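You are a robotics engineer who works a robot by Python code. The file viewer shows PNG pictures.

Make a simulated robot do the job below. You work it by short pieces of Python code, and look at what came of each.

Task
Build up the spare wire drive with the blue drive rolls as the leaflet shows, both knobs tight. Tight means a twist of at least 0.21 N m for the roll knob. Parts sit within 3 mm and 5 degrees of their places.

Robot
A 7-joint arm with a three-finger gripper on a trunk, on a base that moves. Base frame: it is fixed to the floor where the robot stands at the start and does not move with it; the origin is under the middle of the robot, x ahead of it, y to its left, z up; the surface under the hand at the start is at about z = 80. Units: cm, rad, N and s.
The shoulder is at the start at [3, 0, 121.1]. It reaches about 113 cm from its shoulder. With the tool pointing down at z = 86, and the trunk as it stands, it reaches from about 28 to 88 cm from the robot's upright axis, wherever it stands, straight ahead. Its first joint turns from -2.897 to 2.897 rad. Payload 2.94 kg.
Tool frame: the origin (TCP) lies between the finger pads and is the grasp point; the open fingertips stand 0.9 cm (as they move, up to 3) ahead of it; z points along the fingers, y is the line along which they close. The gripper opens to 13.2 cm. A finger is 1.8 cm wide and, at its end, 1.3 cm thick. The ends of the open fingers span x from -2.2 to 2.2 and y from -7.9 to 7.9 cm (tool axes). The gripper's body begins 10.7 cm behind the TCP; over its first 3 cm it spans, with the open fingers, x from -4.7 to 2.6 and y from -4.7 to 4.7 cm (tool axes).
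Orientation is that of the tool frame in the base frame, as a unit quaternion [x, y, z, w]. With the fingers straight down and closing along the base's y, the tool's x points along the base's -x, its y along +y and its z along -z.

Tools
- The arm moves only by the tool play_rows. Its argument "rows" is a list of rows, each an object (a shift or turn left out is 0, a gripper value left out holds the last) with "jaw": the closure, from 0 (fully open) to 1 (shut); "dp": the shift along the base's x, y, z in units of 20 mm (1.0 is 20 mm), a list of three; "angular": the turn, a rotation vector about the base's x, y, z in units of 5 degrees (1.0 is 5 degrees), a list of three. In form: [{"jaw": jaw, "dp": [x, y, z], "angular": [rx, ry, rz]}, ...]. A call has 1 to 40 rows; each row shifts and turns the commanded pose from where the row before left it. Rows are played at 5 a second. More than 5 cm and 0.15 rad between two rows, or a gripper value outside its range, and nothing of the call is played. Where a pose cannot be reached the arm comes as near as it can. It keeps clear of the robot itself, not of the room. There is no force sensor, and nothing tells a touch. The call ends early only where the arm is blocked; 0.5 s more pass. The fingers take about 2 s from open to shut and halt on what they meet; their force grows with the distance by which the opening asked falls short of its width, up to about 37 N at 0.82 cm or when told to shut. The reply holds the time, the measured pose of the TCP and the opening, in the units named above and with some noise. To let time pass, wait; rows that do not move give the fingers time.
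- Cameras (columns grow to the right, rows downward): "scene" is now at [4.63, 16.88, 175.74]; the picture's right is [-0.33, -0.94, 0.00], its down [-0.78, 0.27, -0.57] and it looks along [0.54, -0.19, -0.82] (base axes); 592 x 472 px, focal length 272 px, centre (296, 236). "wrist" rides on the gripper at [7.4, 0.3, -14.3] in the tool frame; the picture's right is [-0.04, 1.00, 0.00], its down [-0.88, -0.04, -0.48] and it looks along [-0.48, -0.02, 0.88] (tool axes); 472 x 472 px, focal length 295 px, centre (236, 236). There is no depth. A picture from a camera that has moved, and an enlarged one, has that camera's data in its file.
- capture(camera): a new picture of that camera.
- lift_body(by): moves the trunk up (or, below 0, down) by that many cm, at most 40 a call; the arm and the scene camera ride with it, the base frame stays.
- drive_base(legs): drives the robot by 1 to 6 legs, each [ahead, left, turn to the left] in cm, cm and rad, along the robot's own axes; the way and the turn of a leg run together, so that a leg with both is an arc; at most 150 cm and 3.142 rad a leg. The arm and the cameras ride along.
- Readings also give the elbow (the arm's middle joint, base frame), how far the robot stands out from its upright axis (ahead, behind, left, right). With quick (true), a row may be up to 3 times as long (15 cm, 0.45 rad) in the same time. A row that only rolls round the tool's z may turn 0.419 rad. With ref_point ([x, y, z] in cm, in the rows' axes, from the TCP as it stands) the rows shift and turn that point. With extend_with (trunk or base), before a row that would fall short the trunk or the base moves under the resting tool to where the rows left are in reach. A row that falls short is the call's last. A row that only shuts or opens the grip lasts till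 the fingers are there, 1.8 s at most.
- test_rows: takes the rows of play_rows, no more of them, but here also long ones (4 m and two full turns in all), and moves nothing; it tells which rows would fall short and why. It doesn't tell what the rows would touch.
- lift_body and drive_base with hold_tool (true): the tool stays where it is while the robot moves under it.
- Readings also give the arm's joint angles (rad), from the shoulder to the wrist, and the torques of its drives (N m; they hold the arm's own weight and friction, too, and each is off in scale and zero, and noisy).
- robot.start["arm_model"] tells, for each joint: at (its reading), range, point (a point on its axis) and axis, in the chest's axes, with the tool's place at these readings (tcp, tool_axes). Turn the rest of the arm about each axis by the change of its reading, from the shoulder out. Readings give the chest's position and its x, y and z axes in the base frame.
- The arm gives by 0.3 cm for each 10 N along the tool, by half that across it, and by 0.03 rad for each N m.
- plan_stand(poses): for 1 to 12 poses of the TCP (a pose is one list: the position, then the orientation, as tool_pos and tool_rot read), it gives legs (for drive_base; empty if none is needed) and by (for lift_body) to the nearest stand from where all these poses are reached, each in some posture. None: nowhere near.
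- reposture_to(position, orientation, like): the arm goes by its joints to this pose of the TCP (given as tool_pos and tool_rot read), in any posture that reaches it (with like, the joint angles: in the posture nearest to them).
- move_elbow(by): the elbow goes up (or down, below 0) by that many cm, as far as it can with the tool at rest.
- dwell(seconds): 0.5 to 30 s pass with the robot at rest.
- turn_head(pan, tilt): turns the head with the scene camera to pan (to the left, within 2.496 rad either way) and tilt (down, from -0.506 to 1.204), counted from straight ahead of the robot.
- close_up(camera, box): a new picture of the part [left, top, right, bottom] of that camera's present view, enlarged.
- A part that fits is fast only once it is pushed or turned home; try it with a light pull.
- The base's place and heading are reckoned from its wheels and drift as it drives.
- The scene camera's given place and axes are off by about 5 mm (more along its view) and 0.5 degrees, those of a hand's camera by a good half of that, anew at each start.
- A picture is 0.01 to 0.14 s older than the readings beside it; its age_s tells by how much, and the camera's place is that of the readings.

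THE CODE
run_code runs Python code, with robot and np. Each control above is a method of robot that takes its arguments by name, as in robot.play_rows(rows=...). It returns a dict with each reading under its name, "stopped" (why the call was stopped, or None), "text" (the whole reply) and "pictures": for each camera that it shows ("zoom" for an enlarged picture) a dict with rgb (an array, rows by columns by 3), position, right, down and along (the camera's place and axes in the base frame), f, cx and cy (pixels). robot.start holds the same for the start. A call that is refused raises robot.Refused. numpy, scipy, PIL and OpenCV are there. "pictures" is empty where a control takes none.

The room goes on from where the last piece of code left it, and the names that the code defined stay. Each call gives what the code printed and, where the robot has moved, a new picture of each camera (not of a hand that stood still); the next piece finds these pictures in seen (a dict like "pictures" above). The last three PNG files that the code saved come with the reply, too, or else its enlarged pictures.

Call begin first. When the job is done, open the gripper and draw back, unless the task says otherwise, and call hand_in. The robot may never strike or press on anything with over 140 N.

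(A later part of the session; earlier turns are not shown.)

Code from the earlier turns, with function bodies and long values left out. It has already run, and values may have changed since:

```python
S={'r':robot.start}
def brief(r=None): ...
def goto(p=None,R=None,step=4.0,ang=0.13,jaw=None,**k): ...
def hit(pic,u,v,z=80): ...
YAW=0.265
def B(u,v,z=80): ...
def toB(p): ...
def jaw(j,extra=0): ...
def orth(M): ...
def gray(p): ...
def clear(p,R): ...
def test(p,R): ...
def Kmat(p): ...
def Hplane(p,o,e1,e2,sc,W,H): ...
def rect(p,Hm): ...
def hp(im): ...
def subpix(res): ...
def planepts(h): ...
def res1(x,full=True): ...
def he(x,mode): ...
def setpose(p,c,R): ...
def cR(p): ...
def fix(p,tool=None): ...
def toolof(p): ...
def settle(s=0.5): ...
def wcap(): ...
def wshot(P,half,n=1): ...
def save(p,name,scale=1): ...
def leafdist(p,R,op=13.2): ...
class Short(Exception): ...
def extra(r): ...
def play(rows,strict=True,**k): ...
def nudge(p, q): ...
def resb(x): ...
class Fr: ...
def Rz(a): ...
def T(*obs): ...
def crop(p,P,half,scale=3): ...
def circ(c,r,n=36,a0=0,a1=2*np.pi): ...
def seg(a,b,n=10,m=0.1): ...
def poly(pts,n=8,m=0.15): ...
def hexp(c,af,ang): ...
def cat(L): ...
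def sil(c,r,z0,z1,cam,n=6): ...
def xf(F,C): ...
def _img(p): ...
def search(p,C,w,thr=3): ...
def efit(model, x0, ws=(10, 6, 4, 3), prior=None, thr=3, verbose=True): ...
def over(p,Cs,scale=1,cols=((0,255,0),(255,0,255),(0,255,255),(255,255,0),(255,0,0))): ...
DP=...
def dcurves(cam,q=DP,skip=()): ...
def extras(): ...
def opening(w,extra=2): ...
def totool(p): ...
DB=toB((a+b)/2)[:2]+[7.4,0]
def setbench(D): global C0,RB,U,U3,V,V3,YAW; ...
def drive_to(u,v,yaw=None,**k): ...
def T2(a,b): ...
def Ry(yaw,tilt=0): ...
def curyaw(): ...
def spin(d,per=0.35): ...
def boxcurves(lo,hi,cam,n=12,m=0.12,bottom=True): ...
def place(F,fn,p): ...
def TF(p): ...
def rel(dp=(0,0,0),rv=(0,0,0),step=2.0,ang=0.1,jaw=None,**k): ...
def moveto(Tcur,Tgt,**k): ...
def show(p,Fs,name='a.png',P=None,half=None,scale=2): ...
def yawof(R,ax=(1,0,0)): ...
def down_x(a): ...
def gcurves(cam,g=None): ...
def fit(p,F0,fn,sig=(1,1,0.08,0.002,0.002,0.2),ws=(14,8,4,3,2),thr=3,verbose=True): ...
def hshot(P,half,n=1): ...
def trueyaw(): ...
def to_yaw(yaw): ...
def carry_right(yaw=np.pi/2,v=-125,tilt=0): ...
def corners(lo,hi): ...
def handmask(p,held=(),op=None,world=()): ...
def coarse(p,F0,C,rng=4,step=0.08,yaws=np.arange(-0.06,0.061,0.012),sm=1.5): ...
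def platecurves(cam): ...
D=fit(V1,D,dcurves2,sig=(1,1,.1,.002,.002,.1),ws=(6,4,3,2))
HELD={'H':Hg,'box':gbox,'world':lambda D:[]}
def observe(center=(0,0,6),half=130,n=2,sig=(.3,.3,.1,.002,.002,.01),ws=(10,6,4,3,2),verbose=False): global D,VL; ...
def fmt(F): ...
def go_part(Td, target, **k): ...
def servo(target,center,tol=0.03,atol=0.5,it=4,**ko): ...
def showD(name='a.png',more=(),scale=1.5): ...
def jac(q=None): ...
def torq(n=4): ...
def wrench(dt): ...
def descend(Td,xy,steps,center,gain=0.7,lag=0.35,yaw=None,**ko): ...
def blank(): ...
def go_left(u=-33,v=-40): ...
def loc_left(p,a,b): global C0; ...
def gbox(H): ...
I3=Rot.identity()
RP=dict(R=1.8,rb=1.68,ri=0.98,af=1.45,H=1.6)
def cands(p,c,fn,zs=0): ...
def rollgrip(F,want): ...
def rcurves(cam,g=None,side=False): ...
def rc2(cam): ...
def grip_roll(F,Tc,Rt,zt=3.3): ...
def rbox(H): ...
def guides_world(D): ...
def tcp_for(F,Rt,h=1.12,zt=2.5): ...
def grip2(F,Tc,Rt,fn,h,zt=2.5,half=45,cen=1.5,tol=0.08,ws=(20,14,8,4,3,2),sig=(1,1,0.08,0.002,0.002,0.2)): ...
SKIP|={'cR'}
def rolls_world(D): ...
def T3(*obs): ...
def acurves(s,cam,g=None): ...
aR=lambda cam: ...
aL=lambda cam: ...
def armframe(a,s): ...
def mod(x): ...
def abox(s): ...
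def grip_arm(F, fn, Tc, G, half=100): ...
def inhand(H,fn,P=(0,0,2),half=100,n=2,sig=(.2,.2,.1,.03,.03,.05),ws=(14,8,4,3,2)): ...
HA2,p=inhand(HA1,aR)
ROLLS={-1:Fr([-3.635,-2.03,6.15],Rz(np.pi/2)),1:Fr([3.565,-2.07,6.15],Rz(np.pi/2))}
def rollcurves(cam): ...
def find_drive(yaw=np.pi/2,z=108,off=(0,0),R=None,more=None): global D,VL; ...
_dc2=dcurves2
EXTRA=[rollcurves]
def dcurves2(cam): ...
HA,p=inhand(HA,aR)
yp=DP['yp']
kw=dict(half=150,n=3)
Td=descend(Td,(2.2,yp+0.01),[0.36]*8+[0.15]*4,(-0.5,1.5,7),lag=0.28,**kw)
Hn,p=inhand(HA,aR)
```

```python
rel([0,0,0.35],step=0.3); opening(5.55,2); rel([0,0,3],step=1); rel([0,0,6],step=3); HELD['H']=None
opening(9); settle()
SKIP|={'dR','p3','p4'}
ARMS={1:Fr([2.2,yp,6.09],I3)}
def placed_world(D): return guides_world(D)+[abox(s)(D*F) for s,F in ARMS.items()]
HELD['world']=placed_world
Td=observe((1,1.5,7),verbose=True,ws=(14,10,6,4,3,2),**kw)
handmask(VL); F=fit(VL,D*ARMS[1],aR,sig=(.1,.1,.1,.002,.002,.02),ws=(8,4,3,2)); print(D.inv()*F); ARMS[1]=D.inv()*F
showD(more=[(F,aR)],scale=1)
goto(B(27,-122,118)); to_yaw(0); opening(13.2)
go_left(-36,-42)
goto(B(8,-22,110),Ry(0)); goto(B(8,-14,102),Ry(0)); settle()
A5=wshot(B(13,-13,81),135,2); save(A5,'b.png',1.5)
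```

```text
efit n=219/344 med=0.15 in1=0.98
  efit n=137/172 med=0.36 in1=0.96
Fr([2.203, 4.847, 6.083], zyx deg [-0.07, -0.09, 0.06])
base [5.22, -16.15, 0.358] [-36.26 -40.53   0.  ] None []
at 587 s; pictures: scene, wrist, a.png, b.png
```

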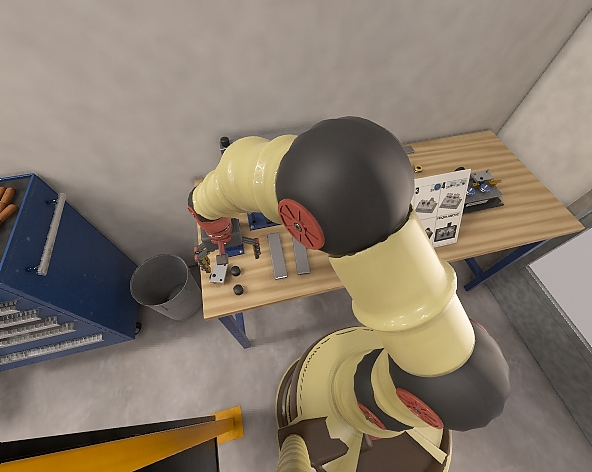

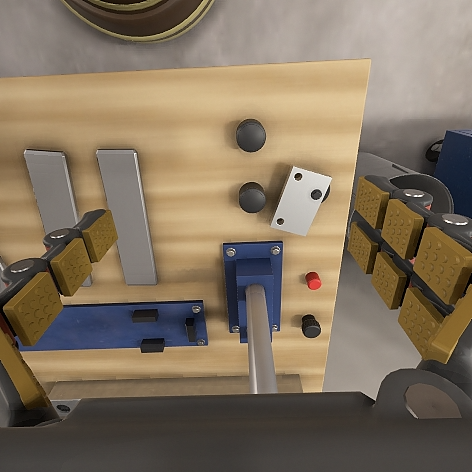

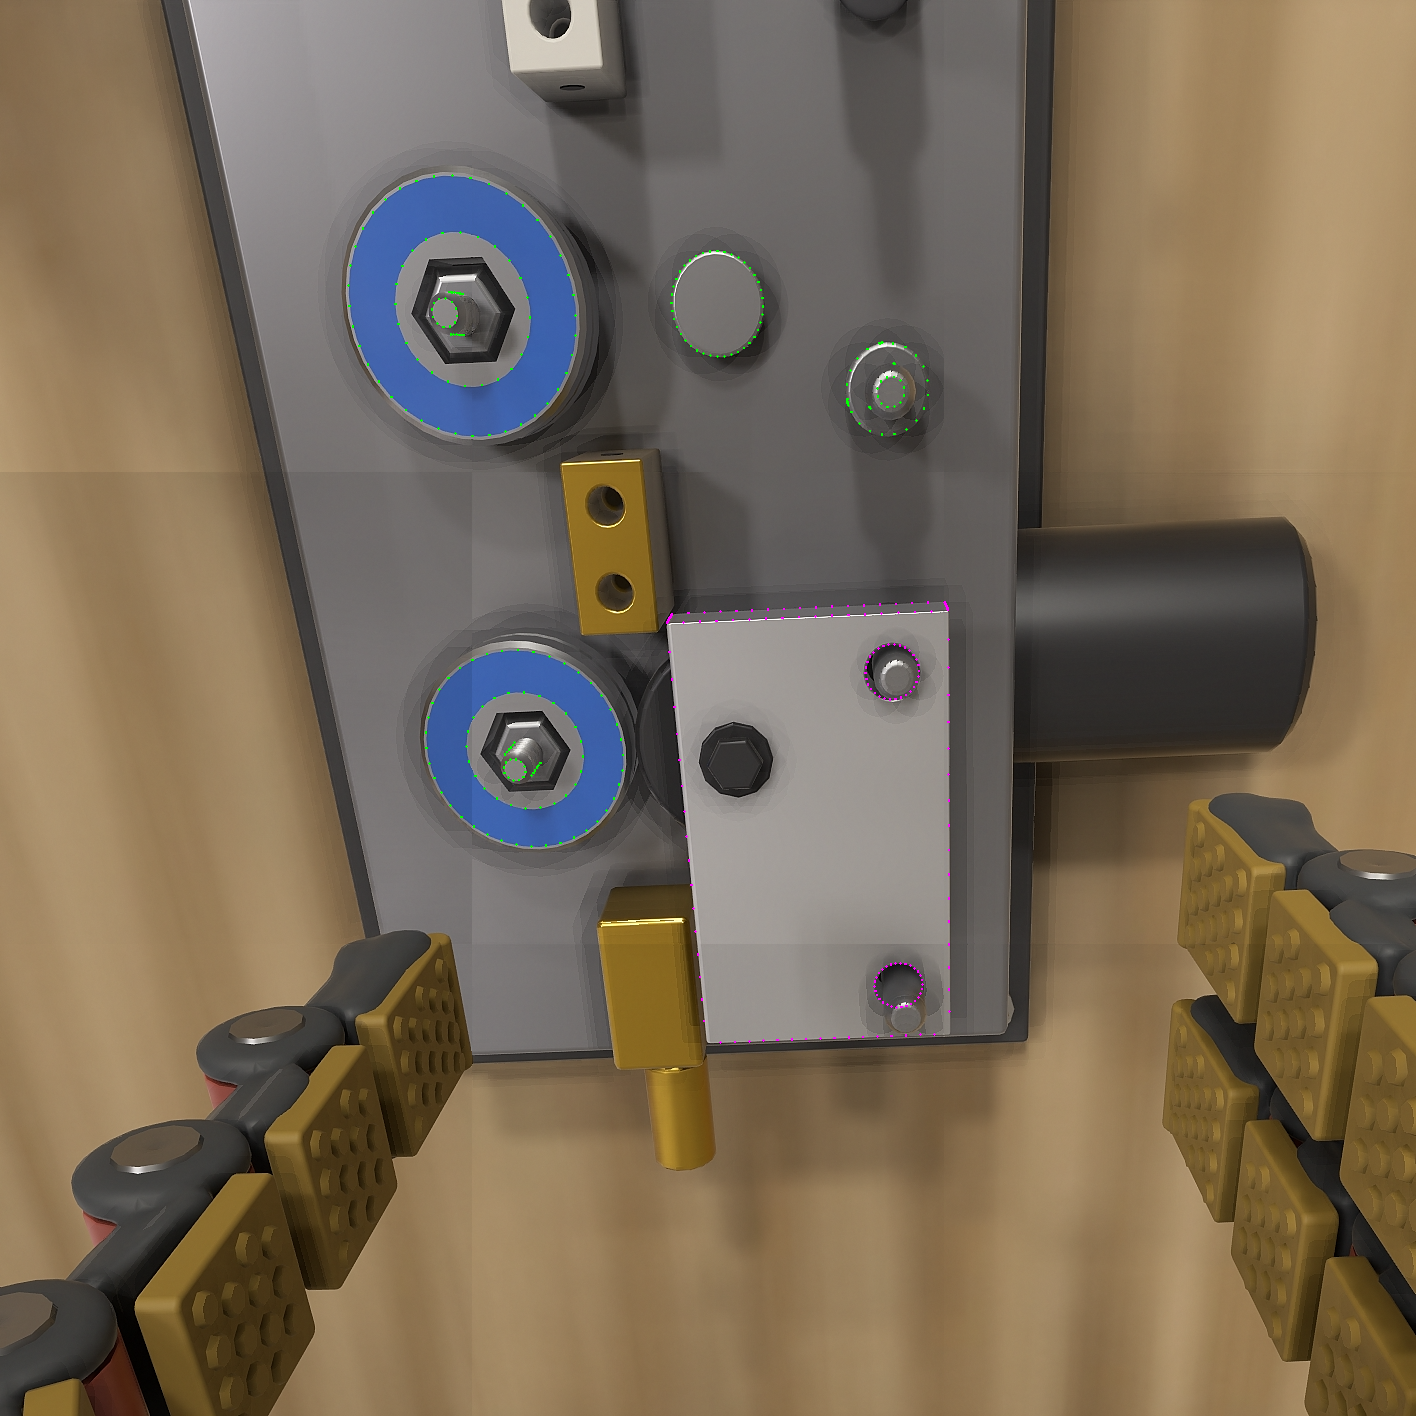

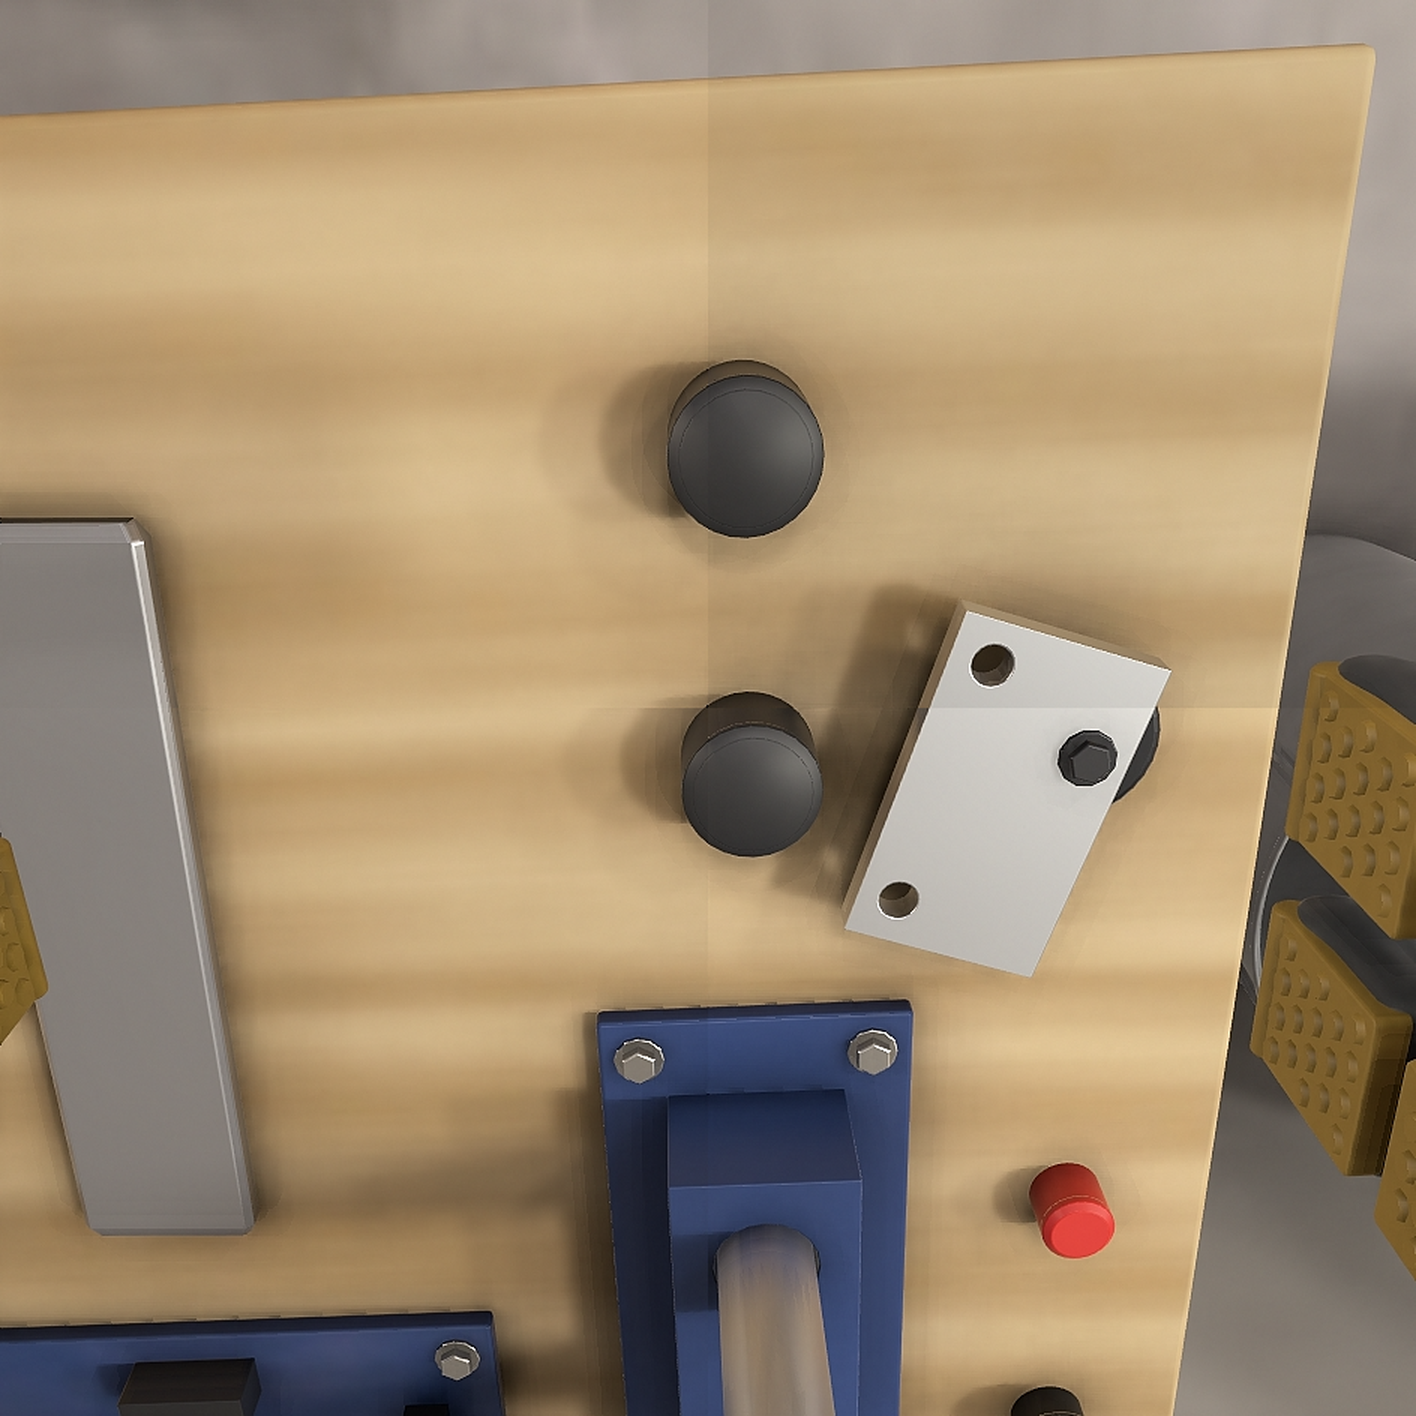

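```python
loc_left(A5,(639/1.5,1063/1.5),(874/1.5,1054/1.5))
h1=hit(A5,993/1.5,664/1.5,82.65);h2=hit(A5,898/1.5,900/1.5,82.65); print(np.linalg.norm(h1-h2))
FB=Fr([h1[0],h1[1],79.95],Rz(np.arctan2(*(h1-h2)[1::-1]))); FB=fit(A5,FB,aL,ws=(6,4,3,2)); print(FB)
print('cap in arm frame',FB.l(hit(A5,752/1.5,792/1.5,82.45)))
GB=Fr([-1.8,-1.45,4.77],down_x(0)); Tt=FB*GB; print(toB(Tt.o),np.degrees(yawof(Tt.R,(-1,0,0))-YAW))
opening(5.7)
goto(Tt.o+[0,0,12],Tt.R,step=3); settle()
p=wshot(FB.w([-3,-1.5,2.7]),100,2); handmask(p); FB=fit(p,FB,aL,ws=(14,8,4,3,2)); print(FB)
FB,_,p=grip_arm(FB,aL,TF(p),Fr(GB.o+[0,0,1.5],GB.R))
FB,HB,p=grip_arm(FB,aL,TF(p),GB)
show(p,[(FB,aL)],scale=1.5)
```

```text
left offset [-0.36  1.37] 6.200106997549362
6.042421801558667
  efit n=178/204 med=0.10 in1=0.97
Fr([38.62, 32.11, 79.908], zyx deg [-178.27, 0.09, 0.1])
cap in arm frame [-4.4   4.18  2.53]
[14.22 -7.25 84.68] -18.381665385044982
  efit n=135/172 med=0.24 in1=0.99
Fr([38.707, 32.054, 79.913], zyx deg [-178.26, 0.05, 0.11])
  efit n=135/172 med=0.22 in1=0.98
Fr([38.622, 32.027, 79.893], zyx deg [-178.33, -0.08, 0.01]) xyz [-1.943, -1.353, 6.389] ypr [-0.08, 0.05, -179.98]
  efit n=130/172 med=0.23 in1=0.97
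Fr([38.657, 32.054, 79.97], zyx deg [-178.29, -0.1, 0.01]) xyz [-1.745, -1.468, 6.274] ypr [-0.07, -0.01, -179.96]
  efit n=138/172 med=0.24 in1=0.99
Fr([38.731, 32.077, 79.979], zyx deg [-178.29, -0.11, -0.0]) xyz [-1.718, -1.478, 4.771] ypr [0.43, 0.43, 179.66]
at 597 s; pictures: scene, wrist, a.png
```

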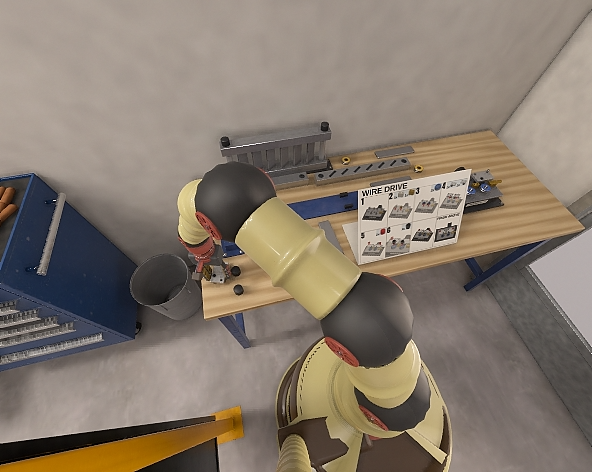

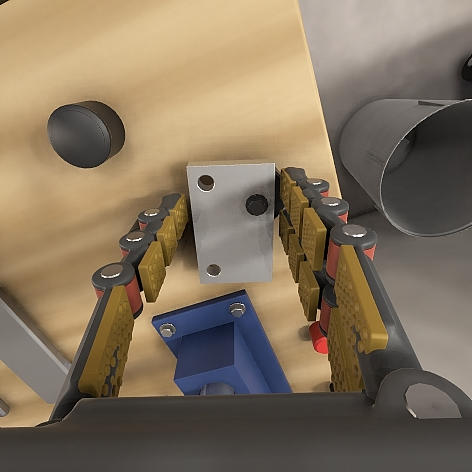

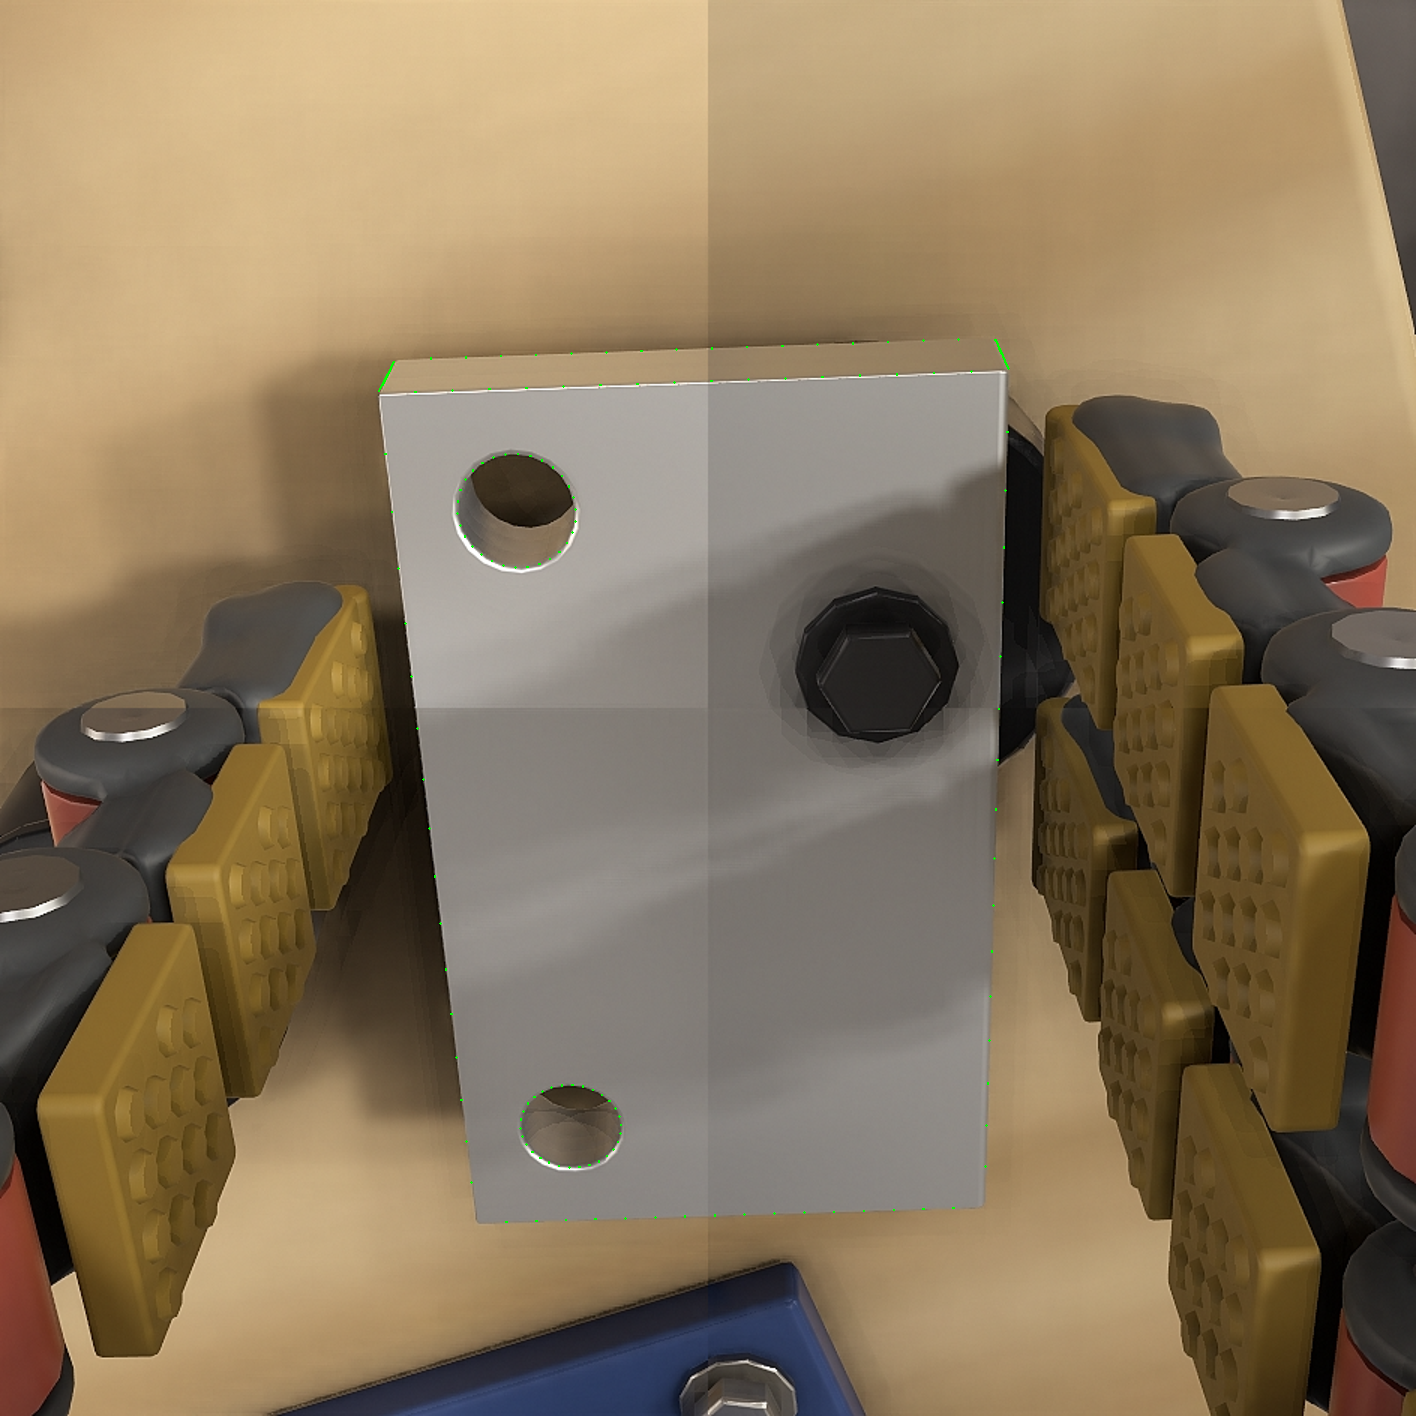

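```python
opening(5.35,1); opening(5.02,1); r=jaw(1.0,2); brief()
rel([0,0,2],step=0.7); settle(); HB,p=inhand(HB,aL); show(p,[(HB,aL)],scale=1)
assert abs(S['r']['opening']-4.9)<0.15
HELD.update(H=HB,box=abox(-1))
rel([0,0,6],step=1.5); goto(B(8,-12,105),step=3)
carry_right(np.pi/2)
def armcurves(cam): return cat([xf(F,acurves(s,F.l(cam))) for s,F in ARMS.items()])
EXTRA[:]=[rollcurves,armcurves]
HELD['world']=guides_world
Td=find_drive(np.pi/2,z=112,off=(0,3))
over(VL,[place(D,dcurves2,VL),place(D,platecurves,VL)],1.5).save('b.png')
```

```text
t 600.4 pos [40.42, 33.63, 84.8] q [-0.018, 1.0, 0.002, 0.001] open 4.88 stopped None
  efit n=140/172 med=0.21 in1=0.98
in hand Fr([1.688, -1.501, 4.851], zyx deg [0.0, -0.05, 179.84])
[-0.075, -0.119, 0.447, 1.754, 0.014, 1.051, -1.491]
base [37.4, -95.3, 0.372] [ -32.91 -127.29    0.  ] None []
  coarse [ 0.64  1.04 -1.28  0.01]
  efit n=353/516 med=0.23 in1=0.88
Fr([92.199, -67.748, 79.967], zyx deg [-69.24, -0.04, -0.04])
at 618 s; pictures: scene, wrist, a.png, b.png
```

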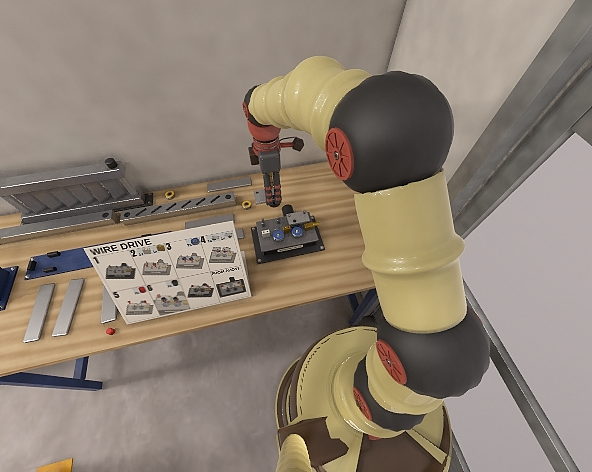

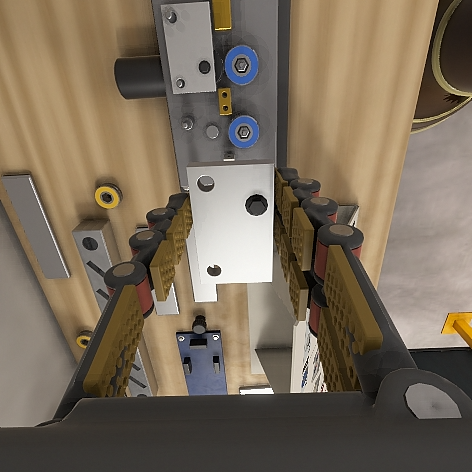

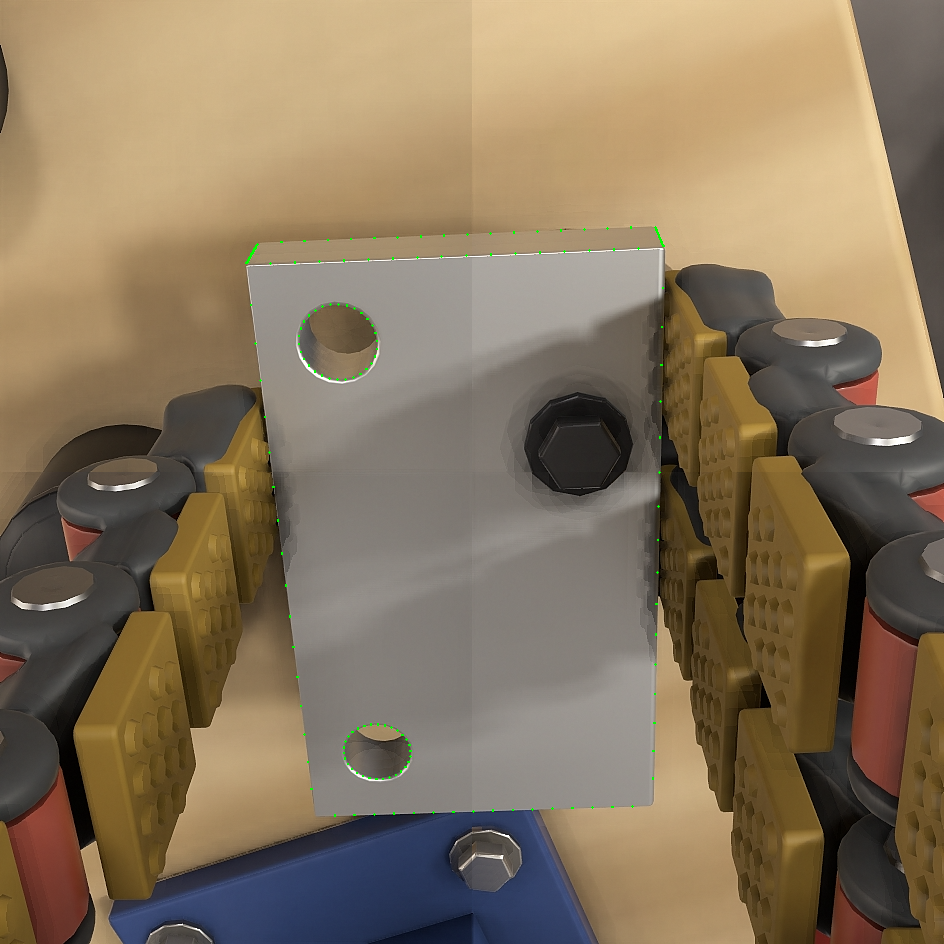

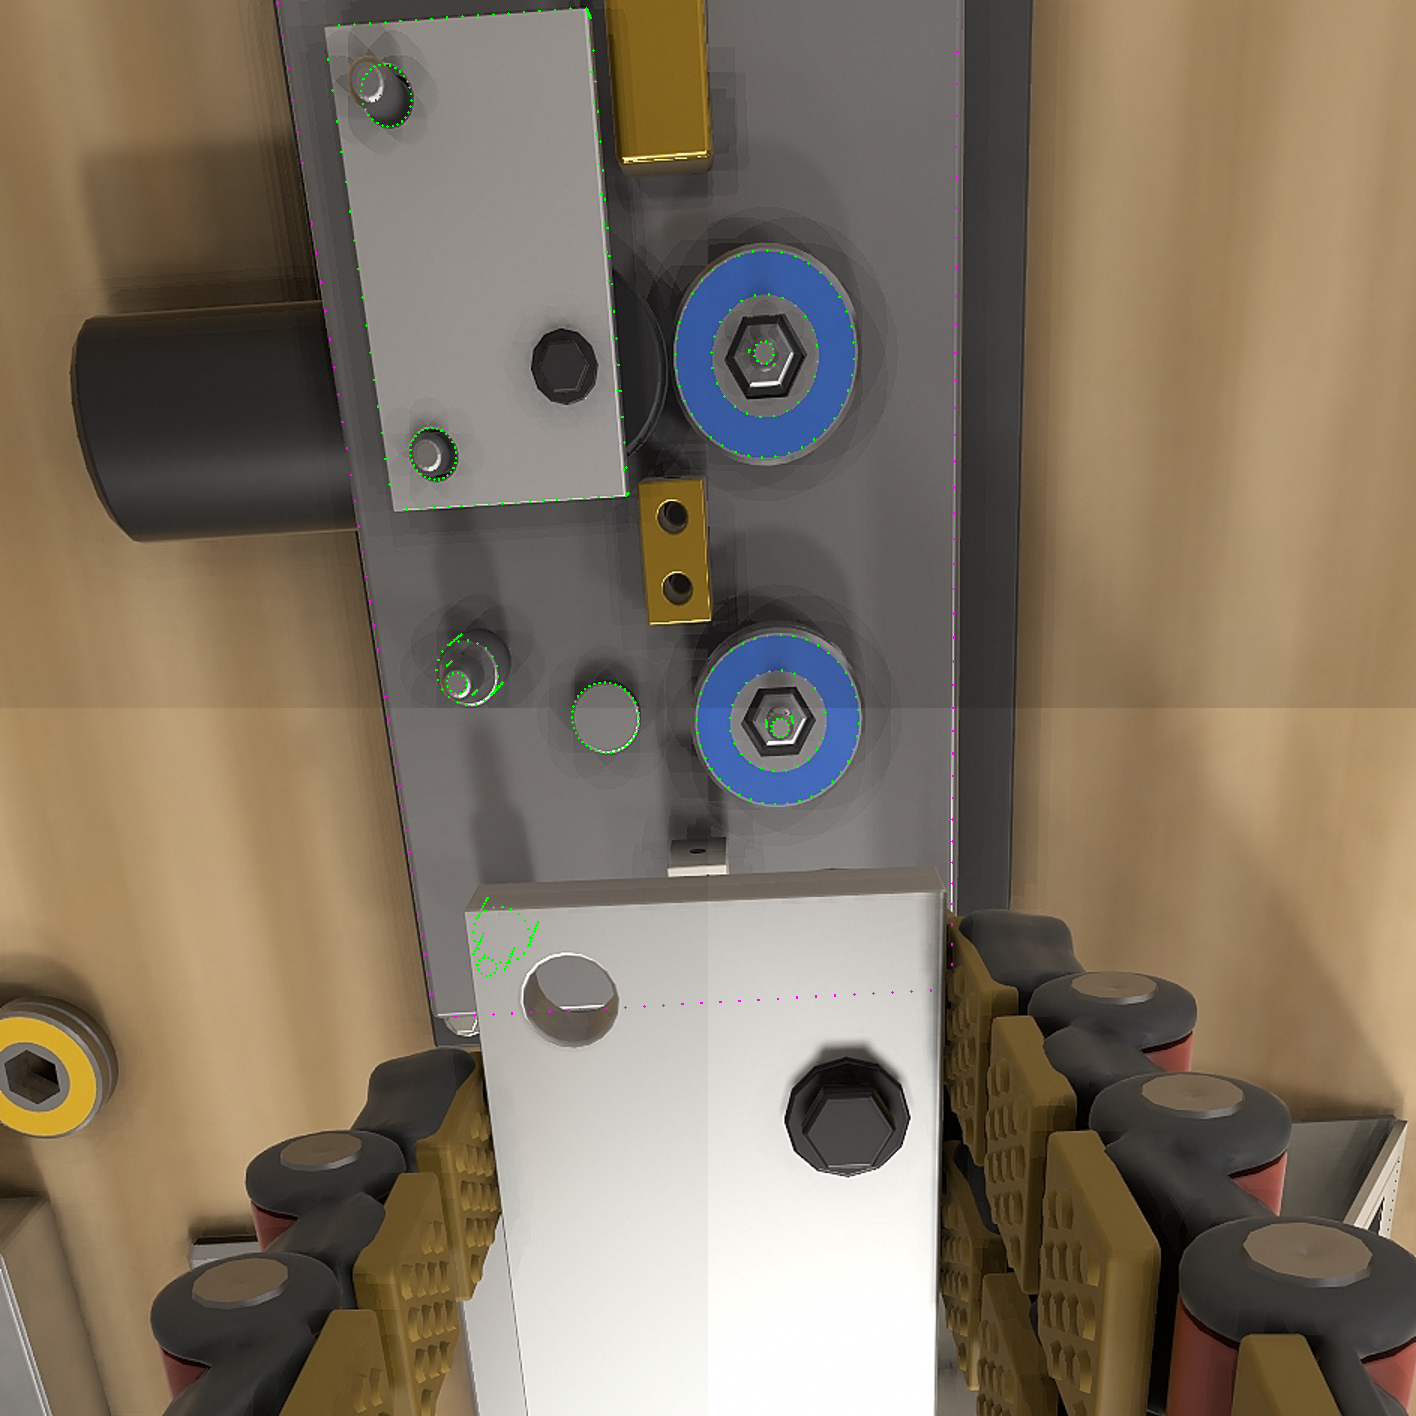

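```python
HB,p=inhand(HB,aL); HELD['H']=HB
go_part(Td,Fr([-2.2,yp,12.5],I3),step=2.5); settle()
Td=observe((0.5,1.5,7),verbose=True,ws=(14,10,6,4,3,2),**kw); print(fmt(Td*HB))
go_part(Td,Fr([-2.2,yp,9.0],I3),step=1.0)
Td=servo(Fr([-2.2,yp,9.0],I3),(0.5,1.5,7),tol=0.06,atol=0.5,it=3,verbose=True,**kw)
showD('b.png',more=[(D*Td*HB,aL)],scale=1)
if np.hypot(*((Td*HB).o[:2]-[-2.2,yp]))<0.1:
    Td=descend(Td,(-2.2,yp+0.01),[0.36]*8+[0.15]*4,(0.5,1.5,7),lag=0.28,**kw)
    Hn,p=inhand(HB,aL); show(p,[(Hn,aL)],scale=1.5)
```

```text
efit n=96/172 med=0.22 in1=0.93
in hand Fr([1.8, -1.463, 4.617], zyx deg [0.11, 1.17, -179.8])
  efit n=229/468 med=0.22 in1=0.95
xyz [-2.128, 5.177, 12.702] ypr [-0.02, 0.17, -0.09]
  efit n=159/468 med=0.24 in1=0.97
 part xyz [-2.422, 4.849, 8.912] ypr [-0.04, 0.24, -0.07]
  efit n=157/468 med=0.23 in1=0.97
 part xyz [-2.153, 4.905, 9.004] ypr [0.28, -0.28, -0.07]
 cmd z 8.64 xyz [-2.188, 4.973, 8.57] ypr [0.28, -0.25, -0.08] F [ 0.  -0.8  0.3]
 cmd z 8.28 xyz [-2.184, 4.959, 8.293] ypr [0.24, -0.34, -0.09] F [-1.4 -0.2 -0.5]
 cmd z 7.92 xyz [-2.182, 4.937, 7.95] ypr [0.23, -0.38, -0.12] F [-1.3 -0.8 -0.8]
 cmd z 7.56 xyz [-2.182, 4.834, 7.582] ypr [0.12, -0.35, -0.07] F [-2.2 -2.7  0.6]
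 cmd z 7.20 xyz [-2.185, 4.837, 7.292] ypr [0.18, -0.34, -0.01] F [-1.2 -2.2 -0.1]
 cmd z 6.84 xyz [-2.181, 4.9, 6.891] ypr [0.16, -0.41, -0.1] F [-4.  -0.4 -0.1]
 cmd z 6.48 xyz [-2.181, 4.914, 6.624] ypr [0.11, -0.49, -0.06] F [-5.1 -1.3 -0.7]
 cmd z 6.12 xyz [-2.175, 4.917, 6.266] ypr [0.09, -0.72, -0.11] F [-5.3 -0.6 -2.5]
 cmd z 5.97 xyz [-2.176, 4.92, 6.282] ypr [0.07, -0.7, -0.01] F [-5.2 -0.1 -4.7]
 lagging
  efit n=90/172 med=0.22 in1=0.80
in hand Fr([1.694, -1.483, 4.84], zyx deg [-0.07, 0.19, 179.57])
at 641 s; pictures: scene, wrist, b.png, a.png
```

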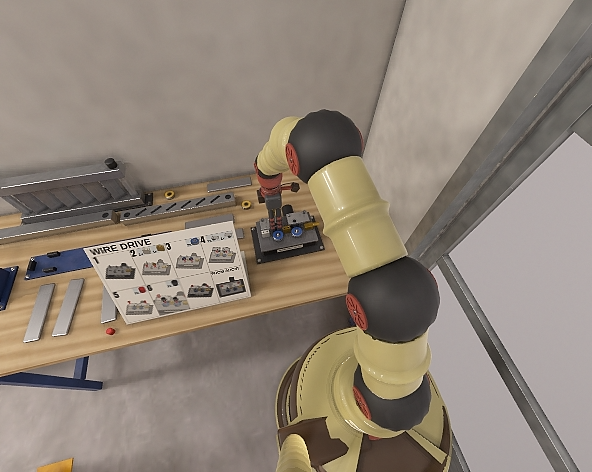

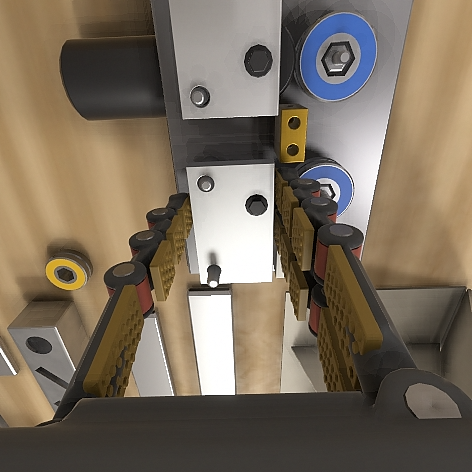

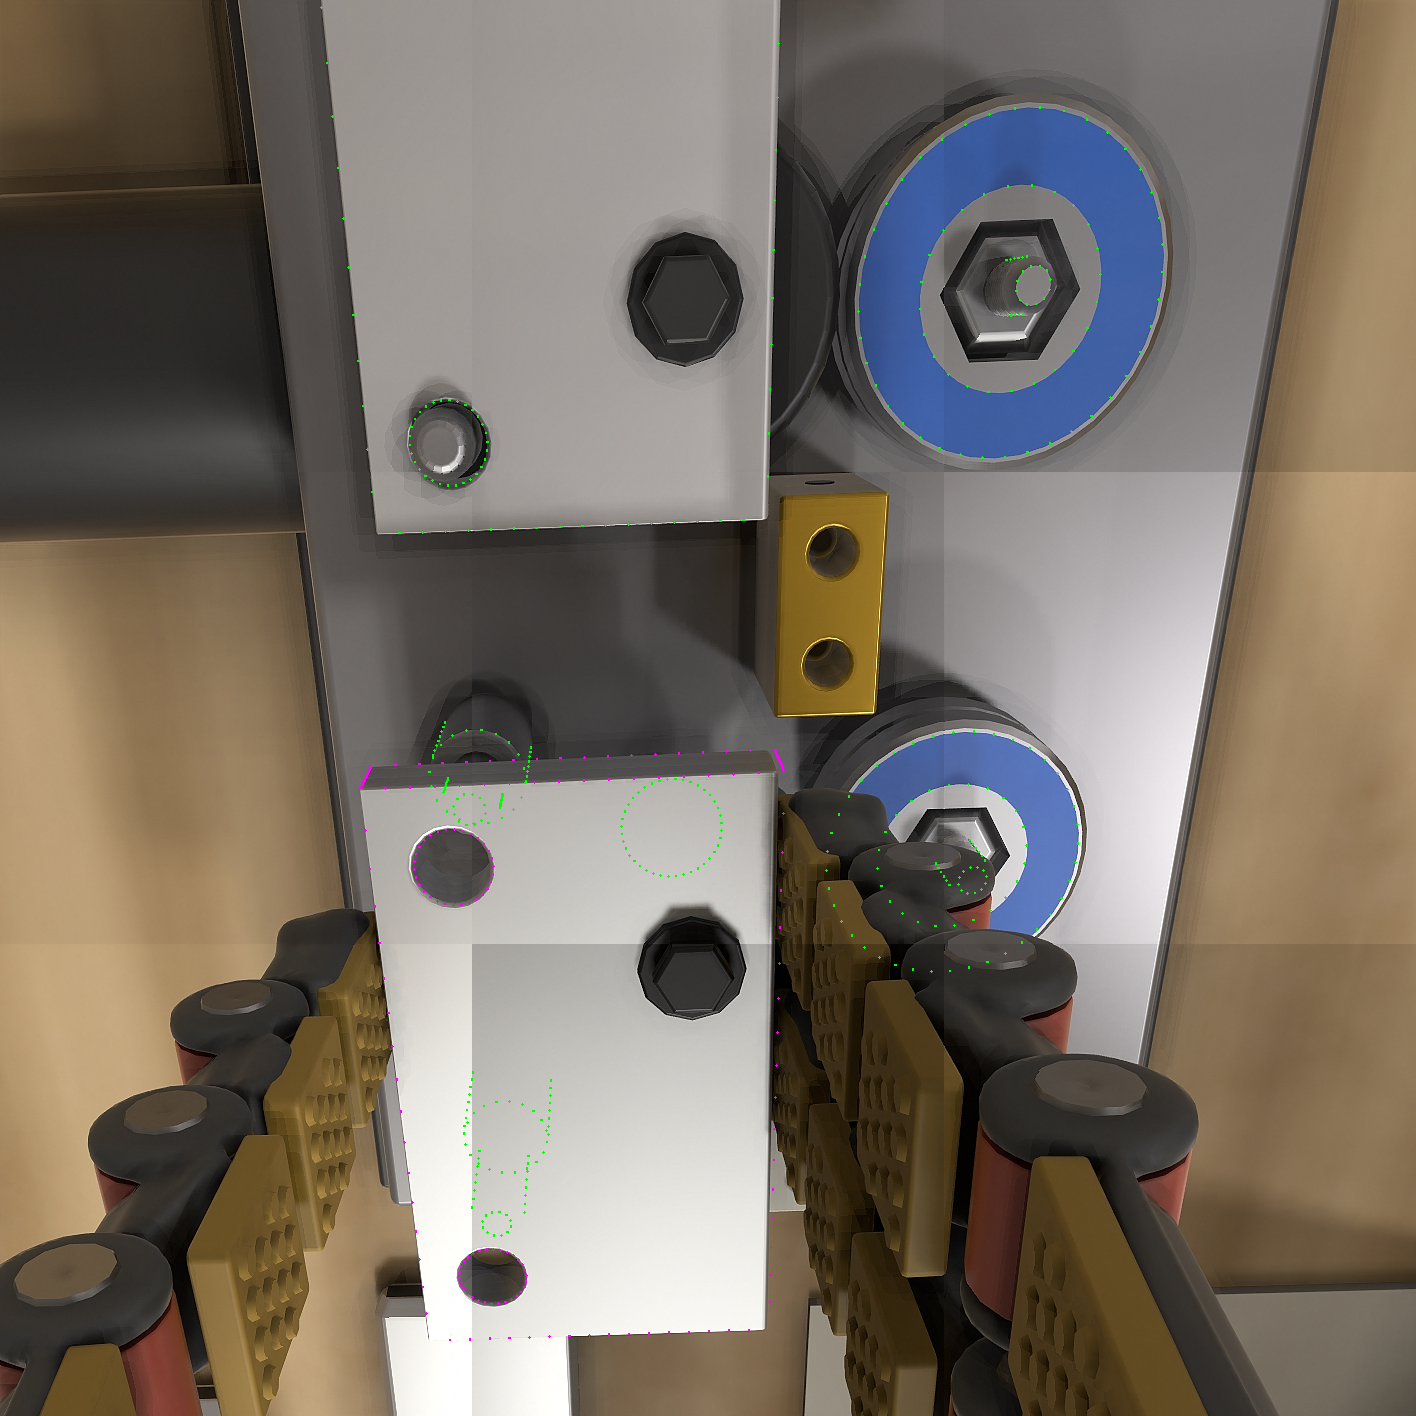

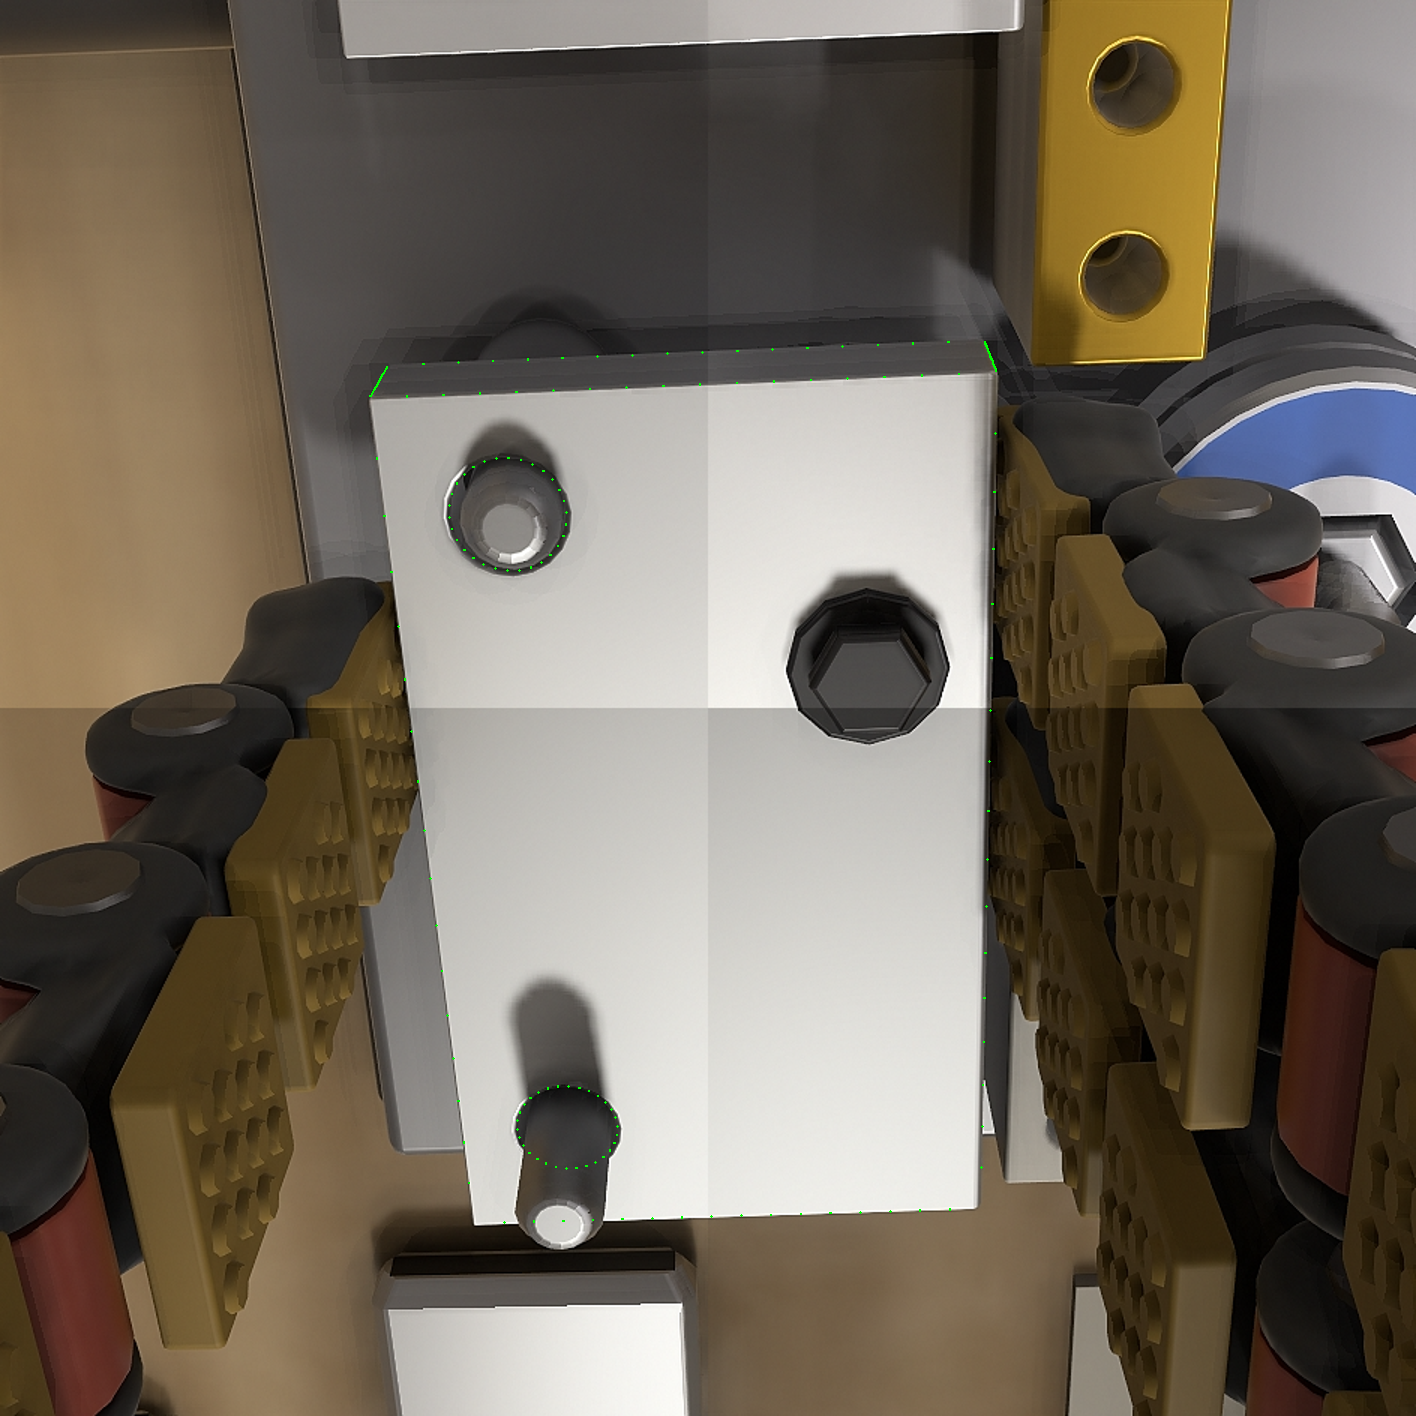

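```python
print(fmt(Td*Hn))
rel(D.R.apply([0.12,0,0.28]),step=0.3); opening(5.55,2); rel([0,0,3],step=1); rel([0,0,9],step=3); HELD['H']=None
SKIP|={'dL','p1','p2'}
goto(D.w([0,0,22]),Ry(np.pi/2)); to_yaw(0); opening(13.2); goto(D.w([0,-2,22]),Ry(0)); settle()
def tipcurves(cam): return cat([circ([x,yp,zt],DP['rt'],16) for n,x,zt in(('t1',-8.2,10.3),('t2',-2.2,9.3),('t3',2.2,9.3),('t4',8.2,10.3)) if n not in SKIP])
EXTRA[:]=[rollcurves,armcurves,tipcurves]
Td=observe((0,1.5,7),verbose=True,ws=(14,10,6,4,3,2),half=135,n=3)
handmask(VL)
for s,fn in((1,aR),(-1,aL)):
    F=fit(VL,D*Fr([2.2*s,yp,6.09],I3),fn,sig=(.1,.1,.1,.002,.002,.02),ws=(8,4,3,2)); print(D.inv()*F); ARMS[s]=D.inv()*F
showD(scale=1)
```

```text
xyz [-2.285, 4.939, 6.059] ypr [0.25, 0.29, -0.64]
  efit n=312/444 med=0.23 in1=0.95
  efit n=152/204 med=0.29 in1=0.95
Fr([2.204, 4.863, 6.077], zyx deg [-0.16, -0.14, 0.12])
  efit n=150/204 med=0.32 in1=0.89
Fr([-2.275, 4.997, 6.018], zyx deg [0.34, 0.22, -0.01])
at 652 s; pictures: scene, wrist, a.png
```

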